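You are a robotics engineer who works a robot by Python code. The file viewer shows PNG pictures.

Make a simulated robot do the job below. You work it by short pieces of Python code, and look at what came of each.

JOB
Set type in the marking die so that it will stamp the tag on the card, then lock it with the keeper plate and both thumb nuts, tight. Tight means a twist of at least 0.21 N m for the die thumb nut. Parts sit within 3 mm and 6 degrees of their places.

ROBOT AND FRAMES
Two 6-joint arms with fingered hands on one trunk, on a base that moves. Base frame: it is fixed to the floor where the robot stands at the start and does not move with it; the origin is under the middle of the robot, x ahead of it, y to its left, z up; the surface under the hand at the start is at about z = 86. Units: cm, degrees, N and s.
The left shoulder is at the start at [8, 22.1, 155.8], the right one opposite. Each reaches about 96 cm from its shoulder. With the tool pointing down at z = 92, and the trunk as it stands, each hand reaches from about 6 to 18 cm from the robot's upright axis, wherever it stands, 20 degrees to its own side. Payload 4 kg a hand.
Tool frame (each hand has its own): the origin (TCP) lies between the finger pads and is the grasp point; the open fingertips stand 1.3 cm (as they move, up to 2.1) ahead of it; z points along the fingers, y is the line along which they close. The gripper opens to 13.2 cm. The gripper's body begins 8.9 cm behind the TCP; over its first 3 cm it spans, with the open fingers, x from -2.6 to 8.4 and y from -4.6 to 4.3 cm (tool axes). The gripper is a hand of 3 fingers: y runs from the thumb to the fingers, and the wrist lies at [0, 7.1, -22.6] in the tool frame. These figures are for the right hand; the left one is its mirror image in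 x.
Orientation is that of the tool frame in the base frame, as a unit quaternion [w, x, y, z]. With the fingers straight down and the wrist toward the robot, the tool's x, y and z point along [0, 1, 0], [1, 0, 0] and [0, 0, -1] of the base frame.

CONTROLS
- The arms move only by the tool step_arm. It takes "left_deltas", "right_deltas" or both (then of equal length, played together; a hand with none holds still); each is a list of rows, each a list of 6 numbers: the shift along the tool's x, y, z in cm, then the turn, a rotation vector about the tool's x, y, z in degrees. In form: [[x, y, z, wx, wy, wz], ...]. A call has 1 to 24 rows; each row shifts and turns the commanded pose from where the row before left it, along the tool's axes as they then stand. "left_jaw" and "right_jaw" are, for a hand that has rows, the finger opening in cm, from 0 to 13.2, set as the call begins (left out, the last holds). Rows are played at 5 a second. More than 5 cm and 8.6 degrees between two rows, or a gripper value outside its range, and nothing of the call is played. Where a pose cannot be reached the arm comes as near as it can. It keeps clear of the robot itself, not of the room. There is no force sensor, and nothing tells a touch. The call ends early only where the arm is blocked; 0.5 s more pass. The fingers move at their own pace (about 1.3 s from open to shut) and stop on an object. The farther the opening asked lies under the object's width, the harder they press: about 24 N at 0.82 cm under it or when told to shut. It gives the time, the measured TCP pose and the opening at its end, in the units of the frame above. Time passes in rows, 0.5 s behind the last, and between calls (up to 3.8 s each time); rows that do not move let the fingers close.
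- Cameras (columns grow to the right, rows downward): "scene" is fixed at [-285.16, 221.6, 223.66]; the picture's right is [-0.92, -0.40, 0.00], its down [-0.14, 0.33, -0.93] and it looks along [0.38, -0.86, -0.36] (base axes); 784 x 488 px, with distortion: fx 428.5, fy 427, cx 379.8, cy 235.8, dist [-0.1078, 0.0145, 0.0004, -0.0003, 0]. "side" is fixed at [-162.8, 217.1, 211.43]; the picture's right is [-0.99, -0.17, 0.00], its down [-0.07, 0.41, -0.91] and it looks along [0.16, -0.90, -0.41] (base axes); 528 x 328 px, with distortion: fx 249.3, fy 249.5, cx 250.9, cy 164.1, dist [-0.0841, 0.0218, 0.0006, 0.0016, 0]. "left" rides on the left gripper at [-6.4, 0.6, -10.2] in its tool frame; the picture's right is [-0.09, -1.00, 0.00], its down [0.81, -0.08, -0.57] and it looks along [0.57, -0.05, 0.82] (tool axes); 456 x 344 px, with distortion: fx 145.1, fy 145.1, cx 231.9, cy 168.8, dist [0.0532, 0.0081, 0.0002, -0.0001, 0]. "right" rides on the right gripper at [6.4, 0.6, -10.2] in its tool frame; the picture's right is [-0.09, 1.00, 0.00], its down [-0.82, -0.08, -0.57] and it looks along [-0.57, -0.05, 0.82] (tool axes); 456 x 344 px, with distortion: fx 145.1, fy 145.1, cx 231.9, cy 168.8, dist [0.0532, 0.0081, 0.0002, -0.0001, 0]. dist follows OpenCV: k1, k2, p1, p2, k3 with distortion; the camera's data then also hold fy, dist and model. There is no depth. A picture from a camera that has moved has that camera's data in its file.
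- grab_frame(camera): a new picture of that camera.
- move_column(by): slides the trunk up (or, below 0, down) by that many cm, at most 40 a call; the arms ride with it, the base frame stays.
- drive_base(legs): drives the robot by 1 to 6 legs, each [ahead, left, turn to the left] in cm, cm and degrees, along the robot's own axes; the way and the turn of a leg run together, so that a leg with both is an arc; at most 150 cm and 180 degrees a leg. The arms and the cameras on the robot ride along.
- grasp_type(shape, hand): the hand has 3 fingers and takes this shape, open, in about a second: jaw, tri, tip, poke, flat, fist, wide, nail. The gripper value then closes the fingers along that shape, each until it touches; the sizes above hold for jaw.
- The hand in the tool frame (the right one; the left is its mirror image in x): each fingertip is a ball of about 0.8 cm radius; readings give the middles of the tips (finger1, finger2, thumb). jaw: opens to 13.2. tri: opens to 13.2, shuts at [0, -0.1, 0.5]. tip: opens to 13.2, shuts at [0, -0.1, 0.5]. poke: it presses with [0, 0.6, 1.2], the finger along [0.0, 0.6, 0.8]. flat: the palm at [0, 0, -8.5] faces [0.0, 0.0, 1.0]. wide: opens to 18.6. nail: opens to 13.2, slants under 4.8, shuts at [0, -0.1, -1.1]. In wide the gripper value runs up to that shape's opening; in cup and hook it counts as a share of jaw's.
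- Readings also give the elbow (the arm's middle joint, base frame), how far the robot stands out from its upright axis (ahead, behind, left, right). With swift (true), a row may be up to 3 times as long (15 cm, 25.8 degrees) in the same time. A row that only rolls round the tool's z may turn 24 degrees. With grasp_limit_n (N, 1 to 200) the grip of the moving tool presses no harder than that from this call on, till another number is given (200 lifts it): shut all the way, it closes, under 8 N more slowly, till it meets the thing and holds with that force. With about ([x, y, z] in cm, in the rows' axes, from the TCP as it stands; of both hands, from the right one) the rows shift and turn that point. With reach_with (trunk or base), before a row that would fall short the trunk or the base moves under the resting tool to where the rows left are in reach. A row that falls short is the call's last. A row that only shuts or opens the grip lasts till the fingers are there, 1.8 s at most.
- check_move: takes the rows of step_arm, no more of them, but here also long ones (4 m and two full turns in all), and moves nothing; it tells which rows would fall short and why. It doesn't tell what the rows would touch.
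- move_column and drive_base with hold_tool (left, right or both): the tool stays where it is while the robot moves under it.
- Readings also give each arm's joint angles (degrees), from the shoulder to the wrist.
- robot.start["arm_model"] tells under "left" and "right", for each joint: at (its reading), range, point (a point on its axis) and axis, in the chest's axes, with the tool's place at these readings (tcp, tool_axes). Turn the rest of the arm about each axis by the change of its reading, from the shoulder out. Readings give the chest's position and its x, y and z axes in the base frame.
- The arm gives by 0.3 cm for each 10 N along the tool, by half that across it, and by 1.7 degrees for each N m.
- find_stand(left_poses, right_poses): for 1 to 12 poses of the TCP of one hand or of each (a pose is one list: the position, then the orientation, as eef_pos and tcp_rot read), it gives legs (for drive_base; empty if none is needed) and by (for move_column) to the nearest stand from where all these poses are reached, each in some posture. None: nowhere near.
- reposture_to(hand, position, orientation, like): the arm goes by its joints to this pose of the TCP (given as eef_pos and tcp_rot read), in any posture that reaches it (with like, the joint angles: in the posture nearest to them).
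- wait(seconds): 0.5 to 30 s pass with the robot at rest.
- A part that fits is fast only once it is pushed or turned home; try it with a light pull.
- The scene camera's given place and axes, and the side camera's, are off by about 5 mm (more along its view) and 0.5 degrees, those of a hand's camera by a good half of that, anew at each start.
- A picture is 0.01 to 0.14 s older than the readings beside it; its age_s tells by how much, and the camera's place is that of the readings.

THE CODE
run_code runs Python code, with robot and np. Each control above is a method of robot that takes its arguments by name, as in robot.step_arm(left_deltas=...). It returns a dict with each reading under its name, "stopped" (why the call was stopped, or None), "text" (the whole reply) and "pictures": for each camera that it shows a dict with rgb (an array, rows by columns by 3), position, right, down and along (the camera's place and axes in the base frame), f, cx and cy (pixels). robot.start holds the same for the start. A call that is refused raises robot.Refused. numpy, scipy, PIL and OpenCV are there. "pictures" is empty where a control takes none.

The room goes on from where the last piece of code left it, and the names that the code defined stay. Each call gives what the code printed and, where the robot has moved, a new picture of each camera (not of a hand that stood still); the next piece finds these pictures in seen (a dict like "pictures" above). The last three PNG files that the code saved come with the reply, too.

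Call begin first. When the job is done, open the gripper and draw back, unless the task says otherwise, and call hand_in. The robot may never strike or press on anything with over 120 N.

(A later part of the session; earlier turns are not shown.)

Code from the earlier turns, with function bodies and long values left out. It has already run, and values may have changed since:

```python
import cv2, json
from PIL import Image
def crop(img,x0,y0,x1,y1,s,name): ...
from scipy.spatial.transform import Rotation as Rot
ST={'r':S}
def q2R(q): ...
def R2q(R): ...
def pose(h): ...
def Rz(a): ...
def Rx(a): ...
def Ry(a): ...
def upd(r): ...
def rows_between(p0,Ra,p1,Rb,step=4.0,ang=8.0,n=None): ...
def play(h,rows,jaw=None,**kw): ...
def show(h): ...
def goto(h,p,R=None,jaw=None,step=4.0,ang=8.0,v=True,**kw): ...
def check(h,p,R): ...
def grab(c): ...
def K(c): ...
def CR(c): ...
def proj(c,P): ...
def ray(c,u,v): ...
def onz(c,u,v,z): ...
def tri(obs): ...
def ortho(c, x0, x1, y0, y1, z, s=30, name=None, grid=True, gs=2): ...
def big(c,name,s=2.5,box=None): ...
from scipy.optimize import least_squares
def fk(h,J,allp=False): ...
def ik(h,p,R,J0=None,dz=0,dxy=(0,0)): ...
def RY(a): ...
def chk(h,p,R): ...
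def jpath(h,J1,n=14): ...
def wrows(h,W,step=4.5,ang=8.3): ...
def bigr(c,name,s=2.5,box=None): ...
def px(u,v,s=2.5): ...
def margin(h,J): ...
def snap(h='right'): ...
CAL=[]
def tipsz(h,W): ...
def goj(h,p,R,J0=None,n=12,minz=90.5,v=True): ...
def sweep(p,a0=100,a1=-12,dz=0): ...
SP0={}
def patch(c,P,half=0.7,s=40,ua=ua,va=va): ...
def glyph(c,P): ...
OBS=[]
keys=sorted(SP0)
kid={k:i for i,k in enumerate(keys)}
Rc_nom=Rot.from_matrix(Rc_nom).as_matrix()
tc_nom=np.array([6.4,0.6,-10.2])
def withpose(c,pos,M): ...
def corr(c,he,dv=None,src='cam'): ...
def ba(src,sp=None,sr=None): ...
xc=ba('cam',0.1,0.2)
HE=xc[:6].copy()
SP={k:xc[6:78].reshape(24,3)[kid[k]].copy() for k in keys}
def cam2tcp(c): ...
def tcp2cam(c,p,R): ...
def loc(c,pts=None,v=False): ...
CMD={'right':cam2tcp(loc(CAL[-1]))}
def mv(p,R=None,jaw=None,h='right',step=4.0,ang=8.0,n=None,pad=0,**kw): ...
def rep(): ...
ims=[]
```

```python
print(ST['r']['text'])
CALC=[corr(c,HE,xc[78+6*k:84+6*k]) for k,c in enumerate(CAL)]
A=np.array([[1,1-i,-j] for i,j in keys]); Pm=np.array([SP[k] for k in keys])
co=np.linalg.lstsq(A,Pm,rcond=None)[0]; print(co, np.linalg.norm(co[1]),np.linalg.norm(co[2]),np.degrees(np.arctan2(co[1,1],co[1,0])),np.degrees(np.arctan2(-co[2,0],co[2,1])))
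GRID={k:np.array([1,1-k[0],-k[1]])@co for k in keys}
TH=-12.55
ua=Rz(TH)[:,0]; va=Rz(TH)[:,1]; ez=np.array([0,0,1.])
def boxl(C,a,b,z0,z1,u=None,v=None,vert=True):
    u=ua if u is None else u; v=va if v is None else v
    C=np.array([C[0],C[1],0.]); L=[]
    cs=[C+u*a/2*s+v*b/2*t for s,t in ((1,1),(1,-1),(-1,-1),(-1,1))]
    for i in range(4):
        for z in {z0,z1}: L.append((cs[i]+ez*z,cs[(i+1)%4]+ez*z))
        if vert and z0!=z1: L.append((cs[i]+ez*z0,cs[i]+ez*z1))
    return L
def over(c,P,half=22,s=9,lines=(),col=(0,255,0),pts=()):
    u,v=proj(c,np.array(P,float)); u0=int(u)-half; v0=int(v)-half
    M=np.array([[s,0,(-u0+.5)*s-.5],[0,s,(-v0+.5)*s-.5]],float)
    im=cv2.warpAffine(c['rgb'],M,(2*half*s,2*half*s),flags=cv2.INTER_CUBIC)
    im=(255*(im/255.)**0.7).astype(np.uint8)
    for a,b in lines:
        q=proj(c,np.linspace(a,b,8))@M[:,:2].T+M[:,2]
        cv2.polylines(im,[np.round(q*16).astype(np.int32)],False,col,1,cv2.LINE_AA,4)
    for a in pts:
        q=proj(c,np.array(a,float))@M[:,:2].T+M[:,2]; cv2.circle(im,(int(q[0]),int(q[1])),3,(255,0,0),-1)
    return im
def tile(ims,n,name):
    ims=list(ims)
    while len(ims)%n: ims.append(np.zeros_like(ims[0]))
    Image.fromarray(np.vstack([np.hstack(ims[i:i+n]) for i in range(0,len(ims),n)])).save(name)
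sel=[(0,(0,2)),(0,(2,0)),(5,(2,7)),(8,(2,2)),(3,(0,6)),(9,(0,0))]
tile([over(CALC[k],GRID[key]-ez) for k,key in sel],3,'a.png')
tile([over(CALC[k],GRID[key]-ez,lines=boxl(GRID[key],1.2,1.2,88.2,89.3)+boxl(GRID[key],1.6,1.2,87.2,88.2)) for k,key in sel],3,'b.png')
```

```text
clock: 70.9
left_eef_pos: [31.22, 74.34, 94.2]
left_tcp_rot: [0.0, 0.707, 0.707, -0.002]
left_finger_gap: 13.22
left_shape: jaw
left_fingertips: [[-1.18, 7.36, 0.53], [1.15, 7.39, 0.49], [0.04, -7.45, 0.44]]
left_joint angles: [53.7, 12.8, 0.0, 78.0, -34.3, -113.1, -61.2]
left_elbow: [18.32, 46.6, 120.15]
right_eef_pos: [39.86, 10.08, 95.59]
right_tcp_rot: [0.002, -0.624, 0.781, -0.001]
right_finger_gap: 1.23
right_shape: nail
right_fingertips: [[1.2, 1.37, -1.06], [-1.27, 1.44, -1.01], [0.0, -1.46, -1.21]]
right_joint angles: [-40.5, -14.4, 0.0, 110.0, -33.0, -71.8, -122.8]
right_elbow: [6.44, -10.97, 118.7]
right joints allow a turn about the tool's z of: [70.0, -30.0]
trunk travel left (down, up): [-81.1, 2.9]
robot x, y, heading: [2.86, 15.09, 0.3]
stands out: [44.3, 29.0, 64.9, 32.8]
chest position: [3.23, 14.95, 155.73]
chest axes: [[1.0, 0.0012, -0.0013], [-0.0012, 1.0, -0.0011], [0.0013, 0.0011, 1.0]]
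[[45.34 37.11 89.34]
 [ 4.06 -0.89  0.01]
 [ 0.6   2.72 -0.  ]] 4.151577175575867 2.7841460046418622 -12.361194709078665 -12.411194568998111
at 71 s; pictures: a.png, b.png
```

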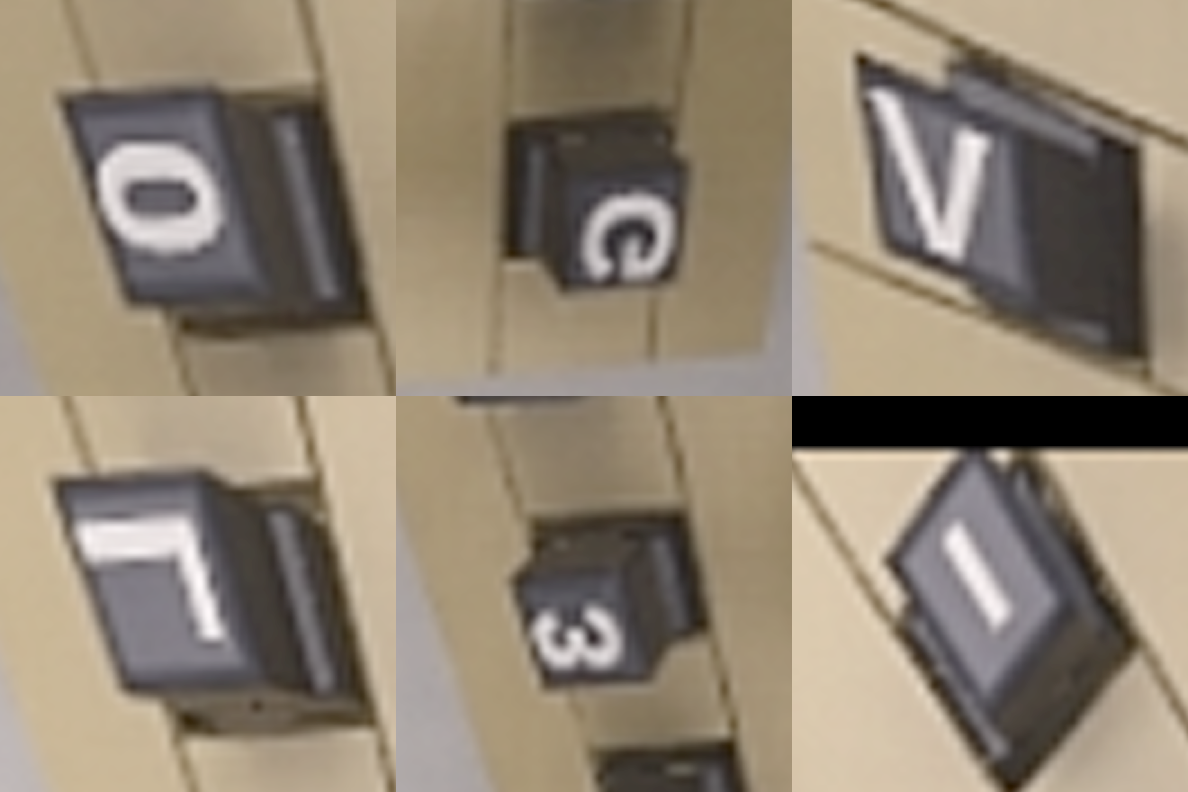

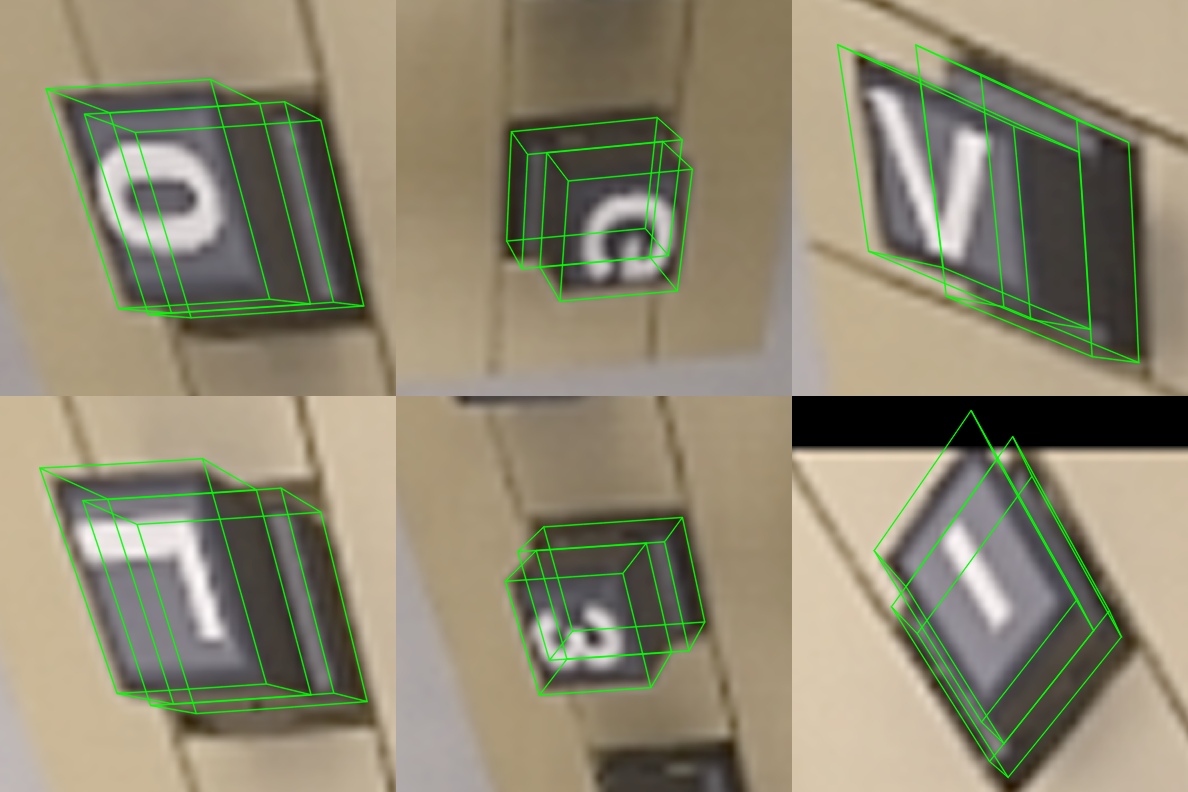

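```python
upd(robot.grasp_type(shape='tip',hand='right'))
TH=-12.4; ua=Rz(TH)[:,0]; va=Rz(TH)[:,1]; YA=180+TH
DV=[]
for p,a in (([33,11,94],YA),([30,6,93],YA),([29,1,93],YA),([28,-4,93],YA),([31,0,94],120),([32,2,93],95)):
    J,e=chk('right',p,RY(a))
    if e>0.1: print('skip',p,J,e); continue
    mv(p,RY(a),pad=3); c=snap(); DV.append(c); print(p,c['tp']-p,cam2tcp(corr(c,HE))[0]-p,ST['r']['right_joint angles'],ST['r']['right_elbow'],ST['r']['chest position'])
    if ST['r'].get('stopped'): break
for i,n in ((1,'a'),(2,'b'),(-1,'c')): ortho(corr(DV[i],HE),22,36,-12,12,88.6,s=50,name=n+'.png')
```

```text
[33, 11, 94] [-0.09 -0.15  0.44] [-0.06 -0.21  0.38] [-52.8, -21.0, 0.0, 113.3, -37.3, -76.2, -110.4] [5.16, -15.19, 119.47] [3.23, 14.93, 155.92]
[30, 6, 93] [-0.14  0.04  0.32] [-0.06 -0.06  0.23] [-51.2, -29.6, 0.0, 116.6, -37.9, -71.1, -108.4] [1.32, -19.26, 121.5] [3.19, 14.93, 155.92]
[29, 1, 93] [-0.13  0.19  0.38] [-0.19  0.21  0.32] [-42.6, -36.2, 0.0, 120.1, -36.4, -63.3, -113.8] [-2.9, -20.07, 123.37] [3.13, 14.98, 155.91]
[28, -4, 93] [-0.14  0.1   0.35] [-0.1   0.13  0.24] [-26.2, -41.8, 0.0, 122.0, -31.3, -51.2, -127.4] [-9.07, -16.83, 125.25] [3.13, 14.95, 155.91]
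[31, 0, 94] [-0.21 -0.1   0.13] [-0.19  0.01  0.21] [-39.4, -26.5, 0.0, 116.4, -39.8, -96.0, -82.2] [0.62, -15.93, 120.58] [3.1, 14.97, 155.91]
[32, 2, 93] [-0.15 -0.04  0.23] [-0.07 -0.    0.23] [-38.7, -18.7, 0.0, 109.5, -35.0, -111.6, -62.9] [4.53, -12.63, 119.18] [3.12, 14.99, 155.91]
at 80 s; pictures: scene, right, side, a.png, b.png, c.png
```

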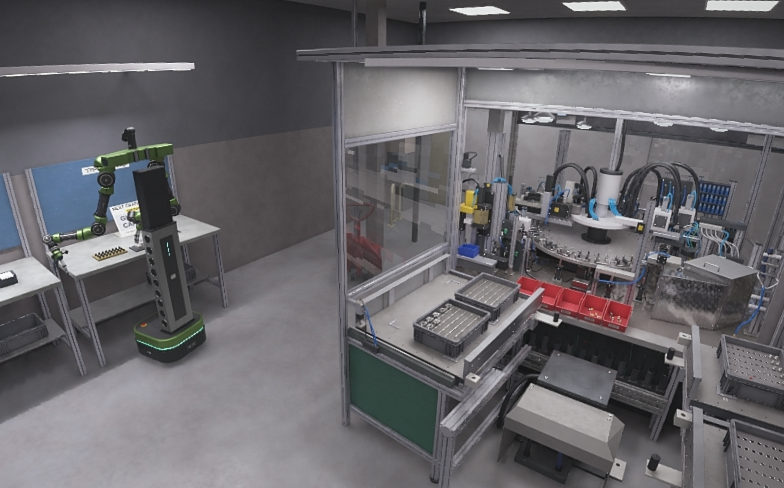

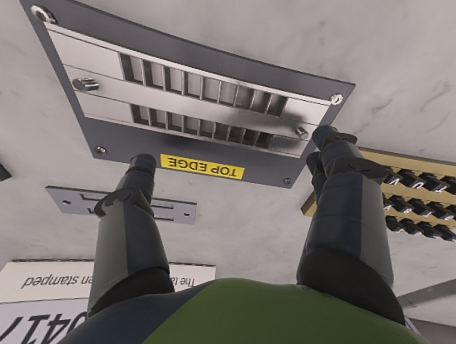

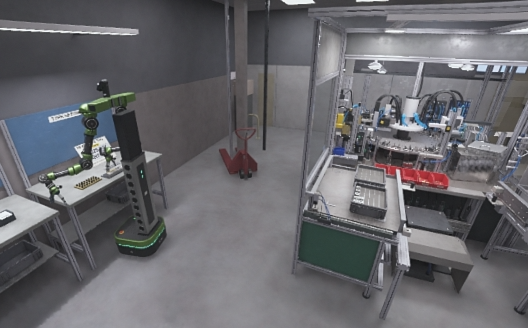

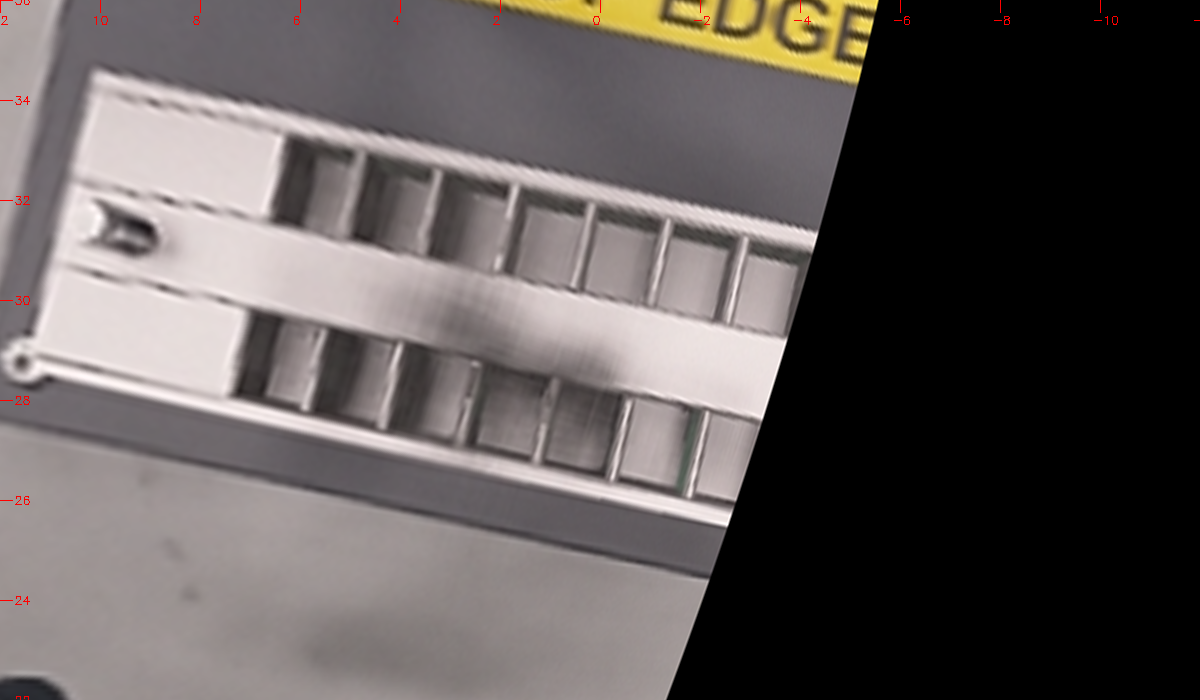

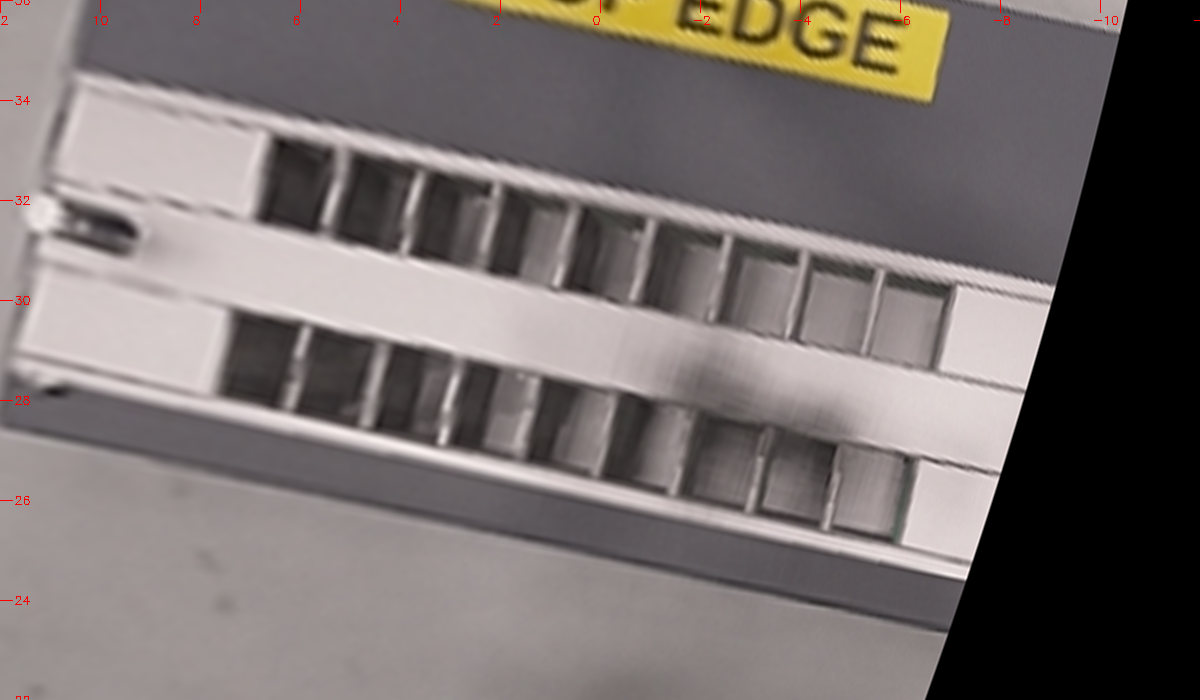

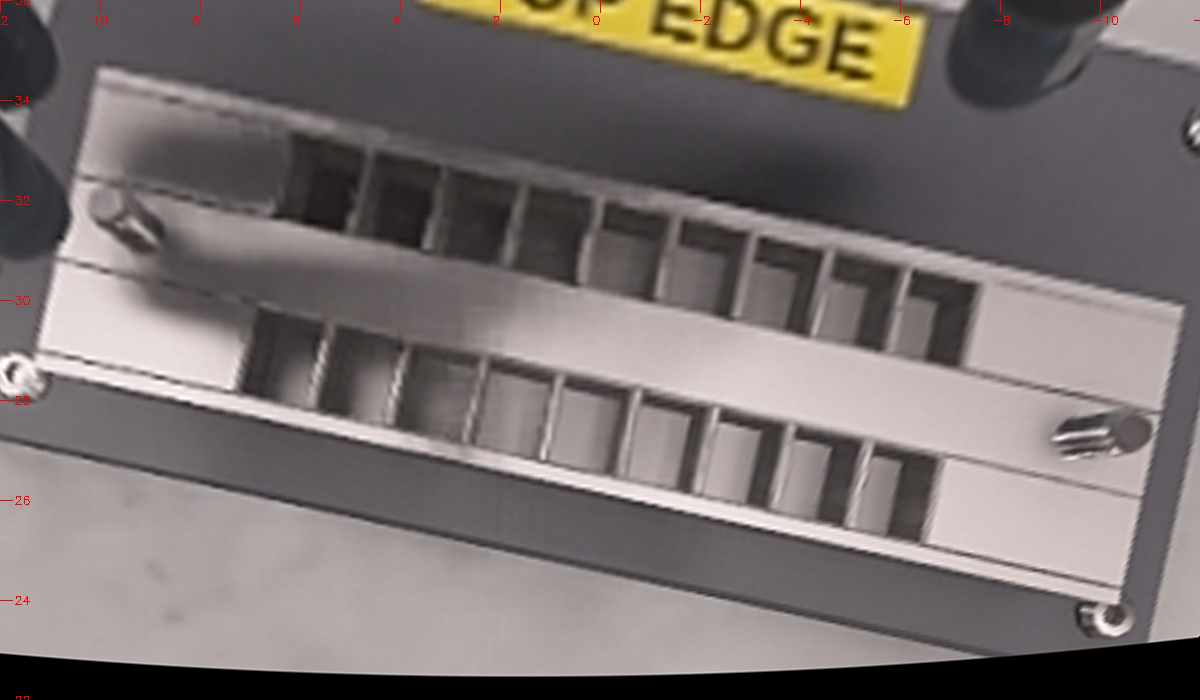

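```python
def B(u,v,z): return u*ua+v*va+z*ez
def toB(P): P=np.asarray(P); return np.stack([P@ua,P@va,P[...,2]],-1)
def ob(c,u0,u1,v0,v1,z,s=40,grid=False,gs=1):
    us=u1-(np.arange(int(round((u1-u0)*s)))+.5)/s; vs=v1-(np.arange(int(round((v1-v0)*s)))+.5)/s
    U,Vv=np.meshgrid(us,vs,indexing='ij')
    uv=proj(c,U[...,None]*ua+Vv[...,None]*va+z*ez).astype(np.float32)
    im=cv2.remap(c['rgb'],uv[...,0],uv[...,1],cv2.INTER_CUBIC)
    if grid:
        for x in range(int(np.ceil(u0)),int(u1)+1):
            if x%gs==0: r=int((u1-x)*s); cv2.line(im,(0,r),(10,r),(255,0,0),1); cv2.putText(im,str(x),(12,r+4),0,0.4,(255,0,0),1)
        for y in range(int(np.ceil(v0)),int(v1)+1):
            if y%gs==0: r=int((v1-y)*s); cv2.line(im,(r,0),(r,10),(255,0,0),1); cv2.putText(im,str(y),(r-8,22),0,0.4,(255,0,0),1)
    return im
def avgcam(c):
    a=corr(c,HE); b=corr(c,HE,None,'tcp')
    M=Rot.from_matrix([CR(a),CR(b)]).mean().as_matrix()
    return withpose(c,(a['position']+b['position'])/2,M)
DVC=[avgcam(c) for c in DV]
print(toB(np.array([29.2,0,88])))
tile([ob(c,25,32,-6,18,88.0,s=45,grid=True) for c in DVC[:3]],1,'a.png')
tile([ob(c,25,32,-6,18,88.0,s=45,grid=True) for c in DVC[3:]],1,'b.png')
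```

```text
[28.52  6.27 88.  ]
at 80 s; pictures: a.png, b.png
```

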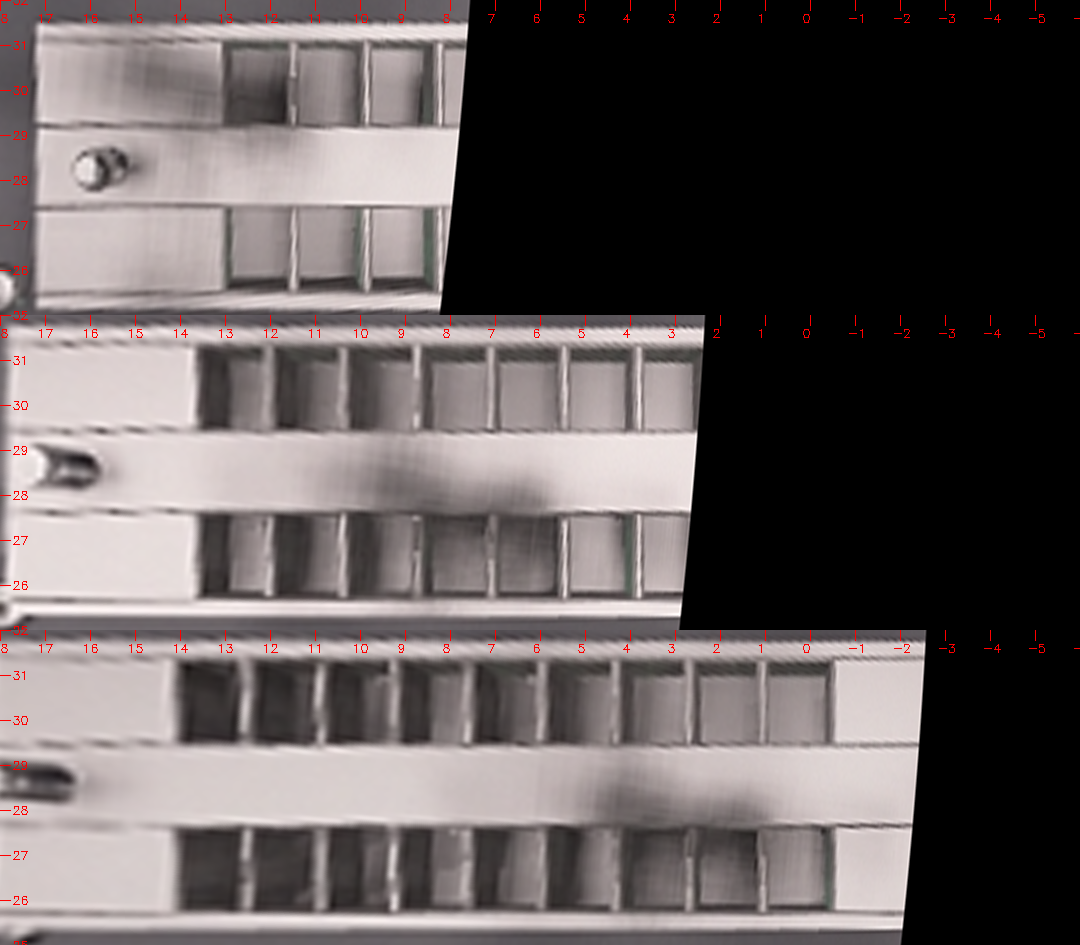

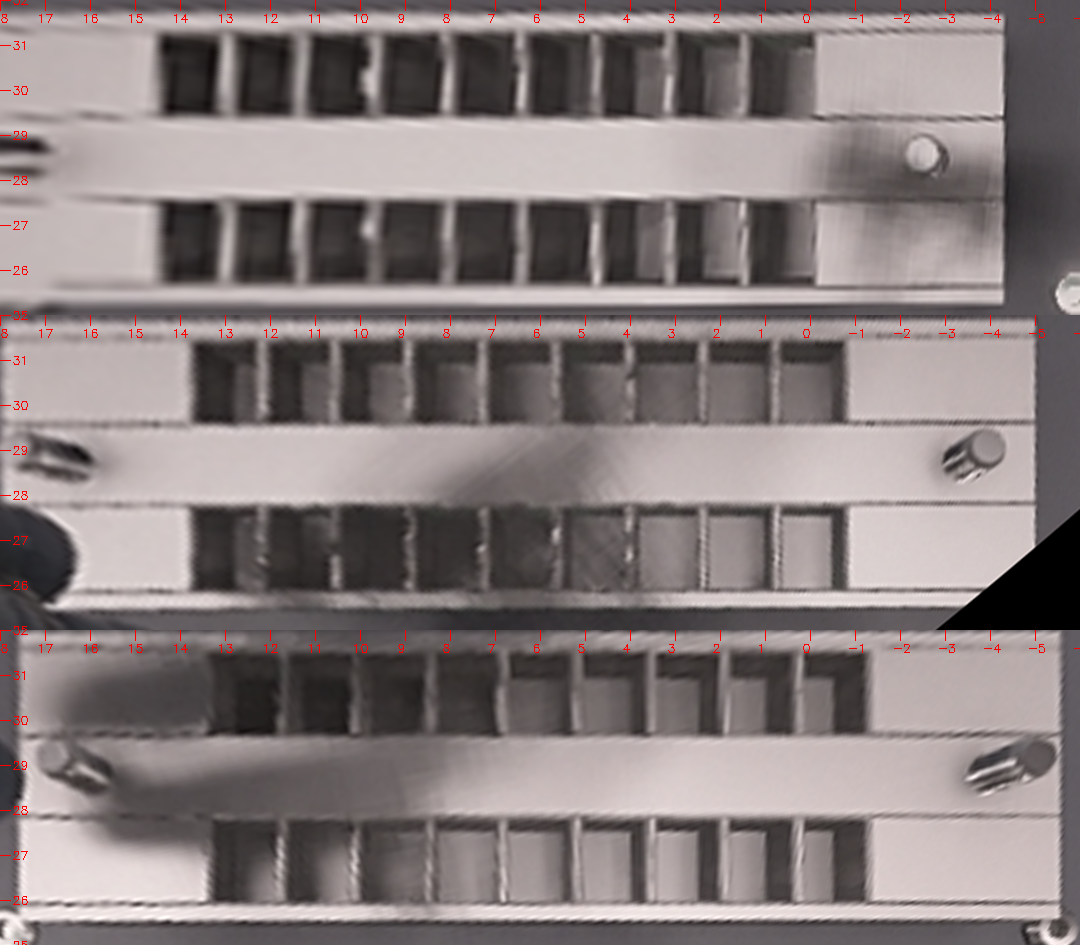

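```python
def obpix(c,x,y,u1,v1,z,s): return proj(c,B(u1-(y+.5)/s,v1-(x+.5)/s,z))
mk={0:(223,None,[42,125,206,291]),1:(197,None,[346,431,511,598]),2:(176,834,[659,744,825,912]),3:(160,817,[32,117,200,286]),4:(191,849,[338,424,504,591]),5:(211,869,[650,735,815,903])}
DO=[]
for k,(xl,xr,ys) in mk.items():
    for i,y in enumerate(ys):
        for j,x in enumerate((xl,xr)):
            if x is not None: DO.append((k,i*2+j,obpix(DVC[k],x,y-315*(k%3),32,18,88,45)))
def f(x):
    P=x[:24].reshape(8,3); cs=[corr(DVC[k],np.zeros(6),x[24+6*k:30+6*k]) for k in range(6)]
    return np.r_[np.concatenate([(proj(cs[k],P[i])-uv)/.4 for k,i,uv in DO]),(x[24:].reshape(-1,6)/([.05]*3+[.06]*3)).ravel()]
x0=np.r_[np.array([B(u,v,89) for u in (31,29.3,27.5,25.8) for v in (12.7,-.6)]).ravel(),np.zeros(36)]
s=least_squares(f,x0); print(toB(s.x[:24].reshape(8,3))); print(s.x[24:].reshape(-1,6)); print(np.abs(s.fun).max())
DVC2=[corr(DVC[k],np.zeros(6),s.x[24+6*k:30+6*k]) for k in range(6)]
ZD=s.x[:24].reshape(8,3)[:,2].mean(); print(ZD)
tile([ob(c,24.5,32,-6,18,ZD,s=50,grid=True) for c in (DVC2[1],DVC2[3],DVC2[5])],1,'a.png')
```

```text
[[30.94 12.88 89.34]
 [30.94 -0.49 89.37]
 [29.22 12.89 89.33]
 [29.22 -0.49 89.37]
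 [27.58 12.88 89.34]
 [27.57 -0.49 89.37]
 [25.81 12.89 89.31]
 [25.81 -0.49 89.37]]
[[ 0.01 -0.02  0.01 -0.01 -0.   -0.  ]
 [-0.02 -0.04 -0.02 -0.02  0.01  0.  ]
 [-0.06 -0.07  0.01 -0.02  0.02 -0.  ]
 [ 0.02  0.02  0.01  0.01 -0.01 -0.  ]
 [ 0.04  0.05 -0.04  0.02 -0.01  0.01]
 [ 0.01  0.06  0.03  0.02 -0.01  0.01]]
1.3706090032489984
89.35108791418136
at 80 s; pictures: a.png
```

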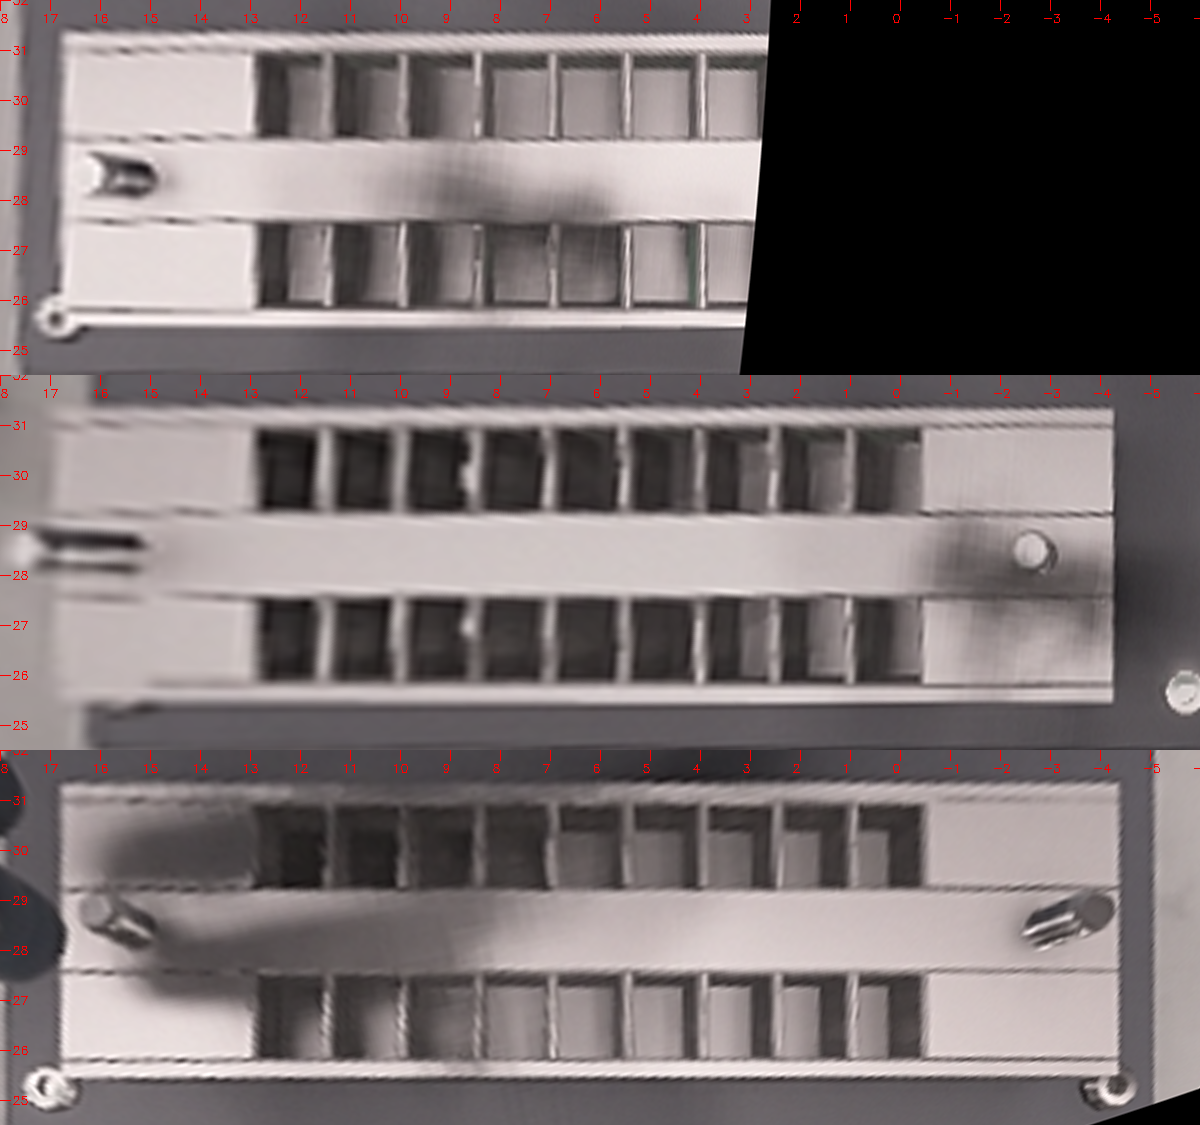

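```python
c=DVC2[5]; cb=toB(c['position']); print(cb)
# floor edge of rightmost far pocket: appears at px x=888,y=828-750 in the ortho at ZD
fl=np.array([32-(828-750+.5)/50,18-888.5/50]); tr=np.array([30.94,-0.49])
H=cb[2]-ZD; print('depth',H*((tr-cb[:2])/(fl-cb[:2])-1))
o=[(DVC2[5],*obpix(DVC2[5],1097,910-750,32,18,ZD,50)),(DVC2[3],*obpix(DVC2[3],1029,550-375,32,18,ZD,50)),(DVC2[4],*obpix(DVC[4],988,446-315,32,18,88,45))]
P,e=tri(o); print(toB(P),e)
o=[(DVC2[5],*obpix(DVC2[5],96,912-750,32,18,ZD,50)),(DVC2[0],*obpix(DVC[0],89,171,32,18,88,45)),(DVC2[1],*obpix(DVC2[1],84,173,32,18,ZD,50))]
P,e=tri(o); print(toB(P),e)
# case top and table
tile([ob(CALC[k],31,46,22,48,87.1,s=30,grid=True) for k in (1,5,8,9)],2,'a.png')
```

```text
[ 24.54   7.51 103.44]
depth [1.22 1.39]
[28.37 -2.74 90.82] [array([0.4, 0.5]), array([0.1, 0.1]), array([-0.2, -0.6])]
[28.37 15.25 90.75] [array([0. , 0.4]), array([0. , 0.1]), array([ 0.3, -0.3])]
at 80 s; pictures: a.png
```

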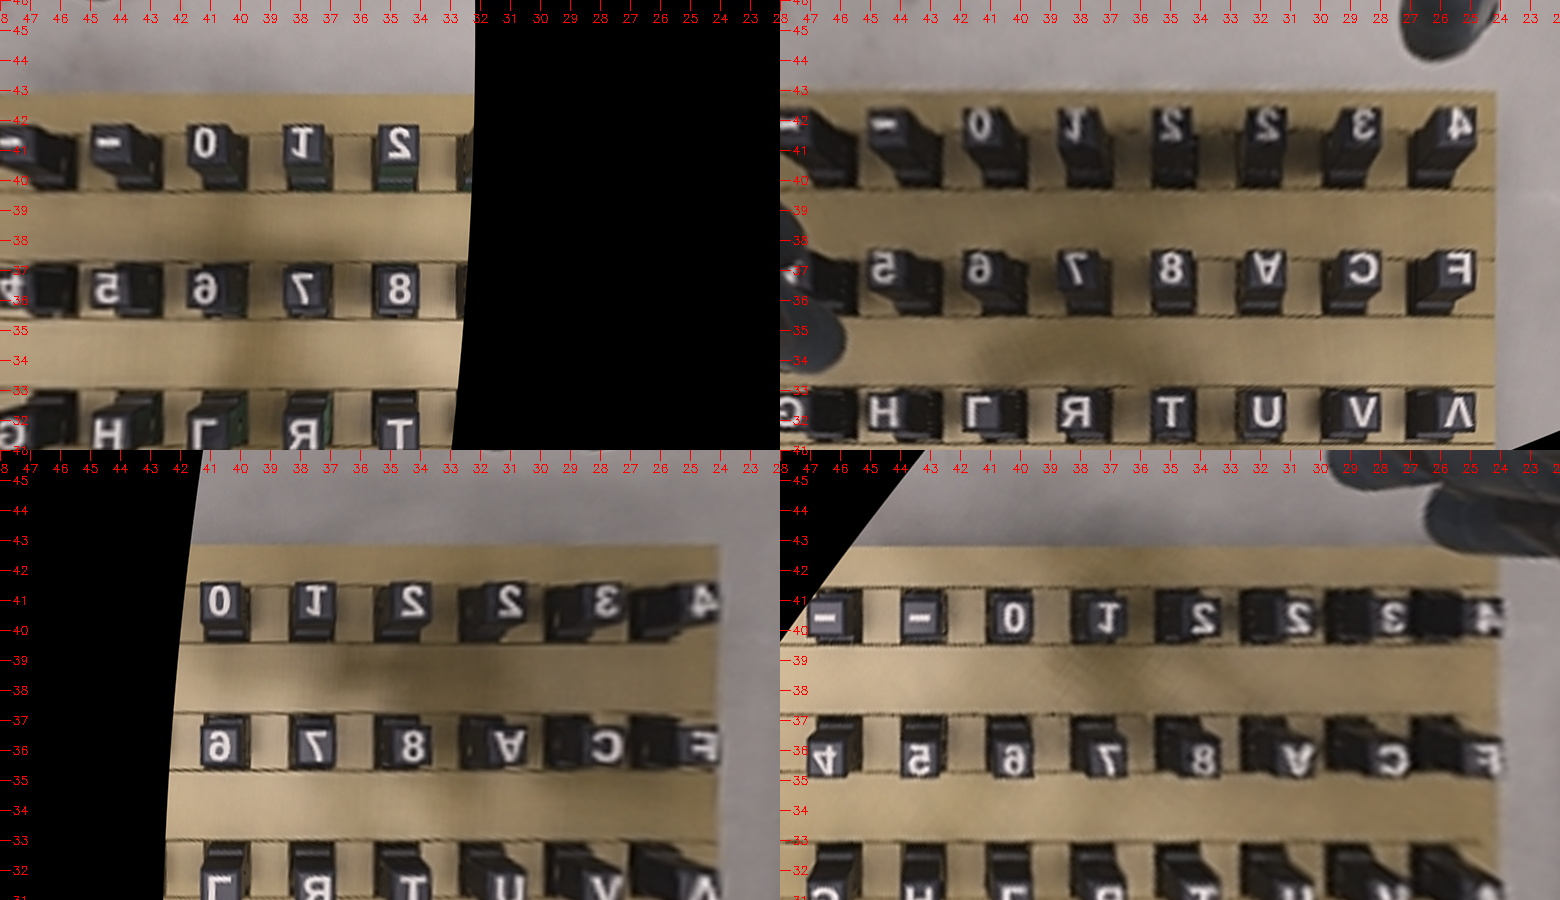

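```python
mv([38,8,95],RY(YA))
def toolcam(c): return tcp2cam(c,np.zeros(3),np.eye(3))
def sph(c,P,r):
    d=P-c['position']; D=np.linalg.norm(d); d/=D; a=np.cross(d,[0,0,1.]); a/=np.linalg.norm(a); b=np.cross(d,a)
    rr=r*np.sqrt(1-(r/D)**2); C=P-d*r*r/D
    t=np.linspace(0,2*np.pi,25); Q=C+rr*(np.cos(t)[:,None]*a+np.sin(t)[:,None]*b)
    return [(Q[i],Q[i+1]) for i in range(24)]
ims=[];FP=[]
for g in (2.4,1.0):
    play('right',[[0.]*6]*6,jaw=g); c=toolcam(snap()); FP.append(c); print(c['tips'],c['gap'])
    T=c['tips'].copy(); T[:,0]=[1.2,-1.2,0]
    ims.append(over(c,[0,0,0],half=60,s=6,lines=sum([sph(c,t,.8) for t in T],[])))
tile(ims,2,'a.png')
def side(c,x,s=40):
    ys=-8+(np.arange(16*s)+.5)/s; zs=-8+(np.arange(11*s)+.5)/s
    Z,Y=np.meshgrid(zs,ys,indexing='ij'); uv=proj(c,np.stack([np.full_like(Y,x),Y,Z],-1)).astype(np.float32)
    im=cv2.remap(c['rgb'],uv[...,0],uv[...,1],cv2.INTER_CUBIC); im=(255*(im/255.)**0.6).astype(np.uint8)
    for k in range(-8,9): cv2.line(im,((k+8)*s,0),((k+8)*s,11*s),(255,0,0) if k==0 else (255,255,0),1); cv2.line(im,(0,(k+8)*s),(16*s,(k+8)*s),(255,0,0) if k==0 else (255,255,0),1)
    return im
tile([side(FP[0],0),side(FP[0],1.2)],2,'b.png')
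```

```text
[[ 1.23  1.96  0.42]
 [-1.18  2.06  0.45]
 [ 0.   -2.05  0.37]] 2.38
[[ 1.21  1.35  0.51]
 [-1.17  1.27  0.44]
 [ 0.01 -1.43  0.39]] 1.08
at 87 s; pictures: scene, right, side, a.png, b.png
```

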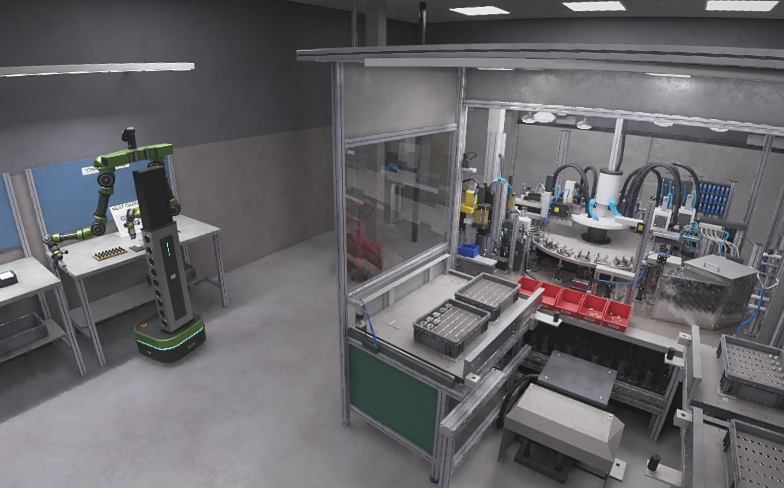

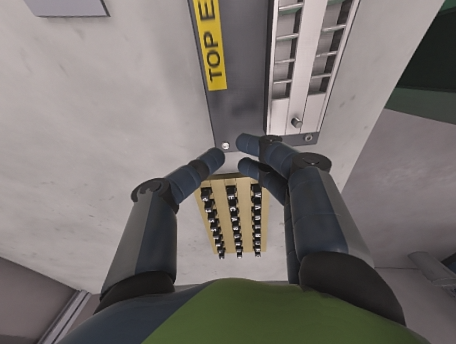

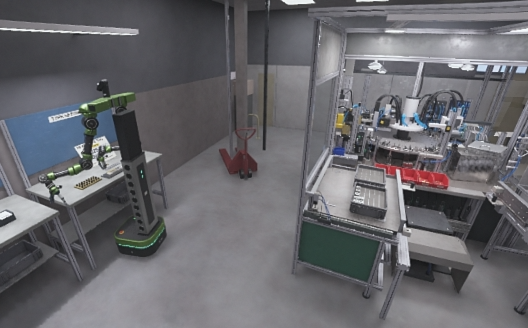

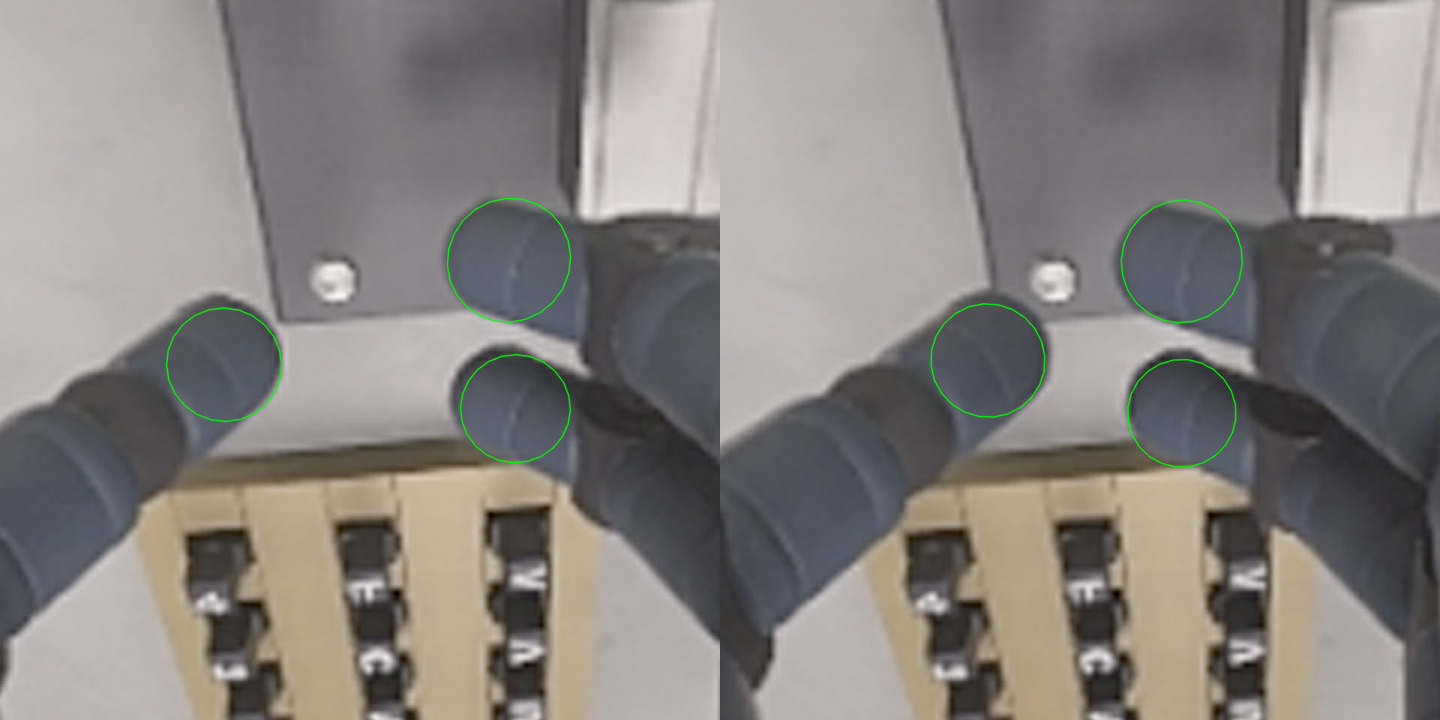

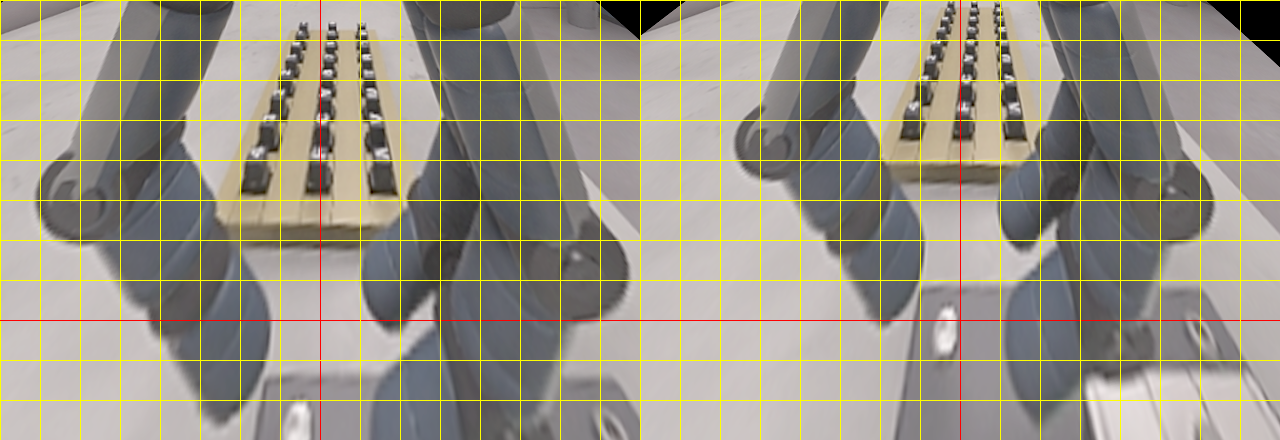

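```python
def tiltto(heading,ang):  # rotation that leans the fingers toward heading
    return Rot.from_rotvec(np.radians(ang)*np.array([np.sin(np.radians(heading)),-np.cos(np.radians(heading)),0])).as_matrix()
PR=np.array([45,20,99.]); 
print(chk('right',PR,RY(195)))
hd=-75; d=np.array([np.cos(np.radians(hd)),np.sin(np.radians(hd)),0])
RL=tiltto(hd,35)@RY(hd-90); camp=PR-19*d+[0,0,1.0]; PL=camp-RL@np.array([-6.4,.6,-10.2]); print(PL,RL[:,2])
for J0 in ([20,10,0,90,-30,-60,-140],[30,10,0,90,30,-60,140],[30,10,0,90,0,-60,-170]):
    print(ik('left',PL,RL,J0))
JL,e=ik('left',PL,RL,[20,10,0,90,-30,-60,-140])
W=jpath('left',JL,16); print(tipsz('left',W))
for P,R in W: print(P,R[:,2])
```

```text
(array([ -43.,   -1.,    0.,  103.,  -19.,  -66., -150.]), 0)
[43.53 27.79 95.32] [ 0.15 -0.55 -0.82]
(array([   4.,  -23.,    0.,  109.,   28.,  -41., -169.]), 0.0)
(array([ 11., -24.,   0., 106.,  44., -41., 172.]), 3.16)
(array([   4.,  -23.,    0.,  109.,   28.,  -41., -169.]), 0.0)
85.74675761165032
[34.27 71.38 93.06] [ 0.08 -0.07 -0.99]
[36.93 68.18 92.19] [ 0.14 -0.15 -0.98]
[39.2  64.82 91.55] [ 0.18 -0.23 -0.96]
[41.07 61.36 91.12] [ 0.2  -0.31 -0.93]
[42.55 57.88 90.86] [ 0.21 -0.38 -0.9 ]
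[43.66 54.43 90.74] [ 0.2  -0.44 -0.88]
[44.46 51.06 90.75] [ 0.18 -0.49 -0.85]
[44.97 47.81 90.86] [ 0.16 -0.53 -0.84]
[45.25 44.71 91.08] [ 0.13 -0.55 -0.82]
[45.33 41.76 91.38] [ 0.11 -0.57 -0.81]
[45.26 38.98 91.77] [ 0.1  -0.58 -0.81]
[45.07 36.38 92.27] [ 0.09 -0.58 -0.81]
[44.79 33.96 92.86] [ 0.09 -0.58 -0.81]
[44.44 31.73 93.57] [ 0.1  -0.57 -0.81]
[44.04 29.69 94.39] [ 0.12 -0.57 -0.82]
[43.59 27.85 95.33] [ 0.15 -0.56 -0.82]
at 87 s; pictures: none, as the robot has not moved
```

```python
def meas(n=1):
    c=snap(); a=avgcam(c); p,R=cam2tcp(a); return p,R,a
OFF=np.zeros(3); ROFF=np.eye(3)
def go(p,R=None,**kw):
    # move so that the real TCP comes to p, using the last known offset
    if R is None: R=TGT['R']
    TGT['p']=np.array(p,float); TGT['R']=R
    return mvq(np.array(p,float)-OFF,ROFF.T@R,**kw)
TGT={'p':None,'R':RY(YA)}
def mvq(p,R,jaw=None,h='right',step=4.0,ang=8.0,n=None,pad=0,**kw):
    p0,Ra=CMD[h]
    r=play(h,rows_between(p0,Ra,p,R,step,ang,n)+[[0.]*6]*pad,jaw,**kw)
    CMD[h]=(p,R)
    pm,Rm=pose(h); e=np.linalg.norm(pm-TGT['p']); ea=np.degrees(np.linalg.norm(Rot.from_matrix(Rm@TGT['R'].T).as_rotvec()))
    if e>0.8 or ea>2: print('!! off',pm-TGT['p'],ea,ST['r'][h+'_joint angles'])
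    return r
def setoff(p,R,g=1.0,rg=0.7):
    global OFF,ROFF
    e=p-TGT['p']; rv=Rot.from_matrix(R@TGT['R'].T).as_rotvec()
    if np.linalg.norm(e)<1.0: OFF=OFF+g*e
    if np.linalg.norm(rv)<0.03: ROFF=Rot.from_rotvec(rv*rg).as_matrix()@ROFF
    return e,np.degrees(rv)
LEFT=dict(SP)   # types still in the case
def loc2(a,pts):
    o=[]
    for key,P in pts.items():
        d=P-a['position']
        if -d[2]/np.linalg.norm(d)<0.66: continue
        Q=glyph(a,P)
        if Q is not None and np.linalg.norm(Q-P)<0.3: o.append((P,proj(a,Q)))
    if len(o)==0: return a,0
    Ps=np.array([x for x,b in o]); U=np.array([b for x,b in o])
    def f(x): return np.r_[(proj(corr(a,np.zeros(6),x),Ps)-U).ravel()/.3,x[:3]/.06,x[3:]/.05]
    s=least_squares(f,np.zeros(6),loss='soft_l1')
    return corr(a,np.zeros(6),s.x),len(o)
def casefix():
    p,R,a=meas(); a,n=loc2(a,LEFT); p,R=cam2tcp(a); e=setoff(p,R); print('  case fix',n,*e); return a
ZH=89.15; ZG=ZH-0.33+0.47   # head top; TCP height at the grasp
key=(2,0); R=RY(YA); P=GRID[key].copy()-0.1*R[:,1]
go([P[0],P[1],93],R,jaw=2.6,pad=2); casefix()
go([P[0],P[1],91.0],R,pad=2); a=casefix()
go([P[0],P[1],ZG],R,step=0.8,pad=2); a=casefix()
def headl(C,zt=ZH): return boxl(C,1.2,1.2,zt-1.2,zt)
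tile([over(a,GRID[key],half=50,s=8,lines=headl(GRID[key]))],1,'a.png')
```

```text
case fix 12 [-0.03 -0.15 -0.06] [ 0.18 -0.24 -0.41]
  case fix 11 [ 0.03 -0.09 -0.01] [ 0.02 -0.08  0.09]
  case fix 5 [-0.    0.06  0.06] [-0.03 -0.07  0.13]
at 92 s; pictures: scene, right, side, a.png
```

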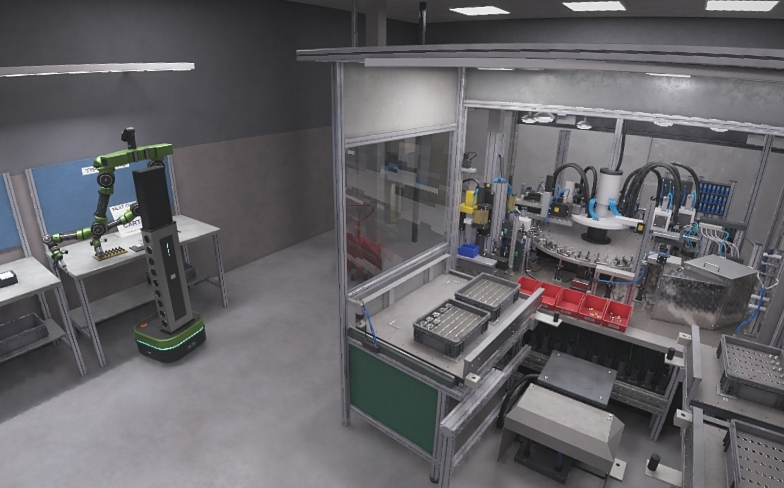

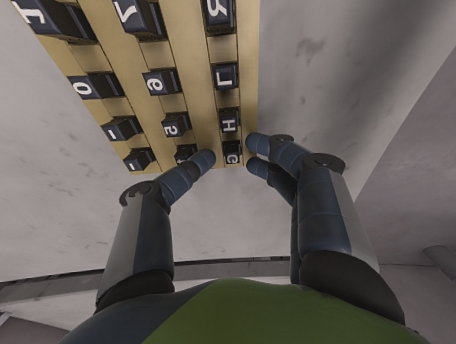

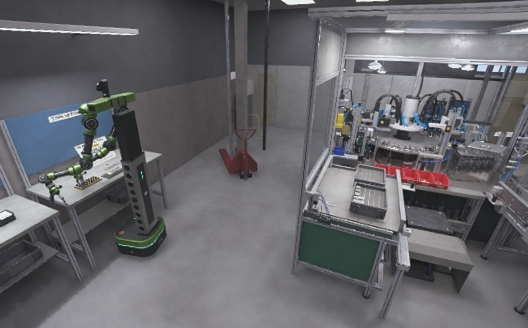

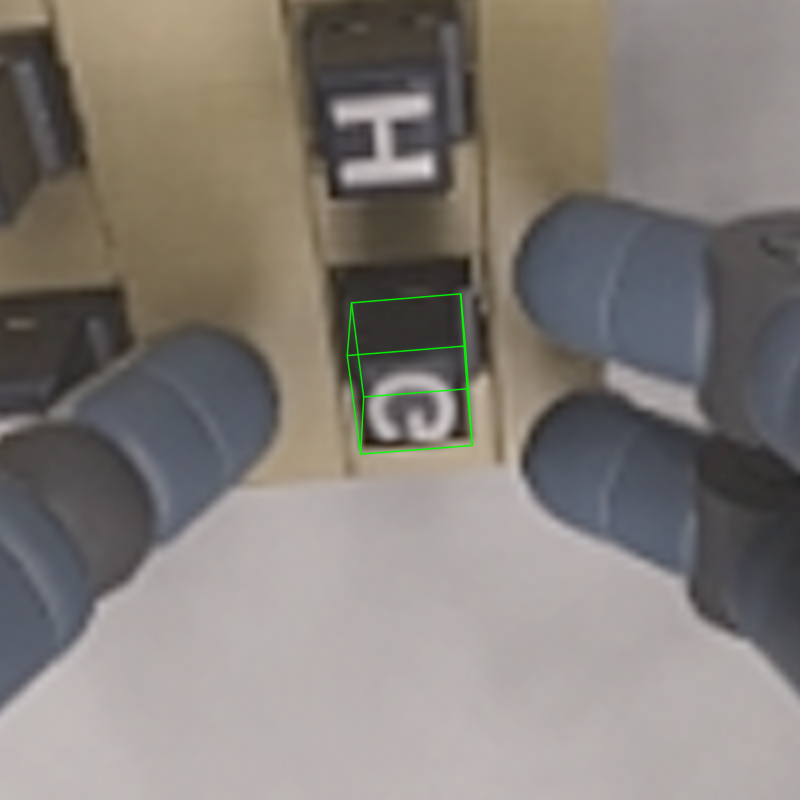

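```python
go(TGT['p'],jaw=0,grasp_limit_n=6,pad=6); c1=snap(); print(c1['gap'],c1['tips'].tolist())
go(TGT['p']+[0,0,1.5],step=0.5,pad=1); c2=snap(); print(c2['gap'],c2['tips'].tolist())
go(TGT['p']+[0,0,2.5],step=1,pad=1); c3=snap(); print(c3['gap'],c3['tips'].tolist())
tile([over(toolcam(c),[0,0,1],half=35,s=7) for c in (c1,c2,c3)],3,'a.png')
```

```text
0.64 [[1.23, 1.32, 0.48], [-1.24, 1.11, 0.56], [-0.05, -0.98, 0.39]]
0.63 [[1.23, 1.32, 0.48], [-1.2, 1.02, 0.38], [0.07, -0.87, 0.4]]
0.63 [[1.23, 1.32, 0.48], [-1.2, 1.02, 0.38], [0.07, -0.87, 0.4]]
at 96 s; pictures: scene, right, side, a.png
```

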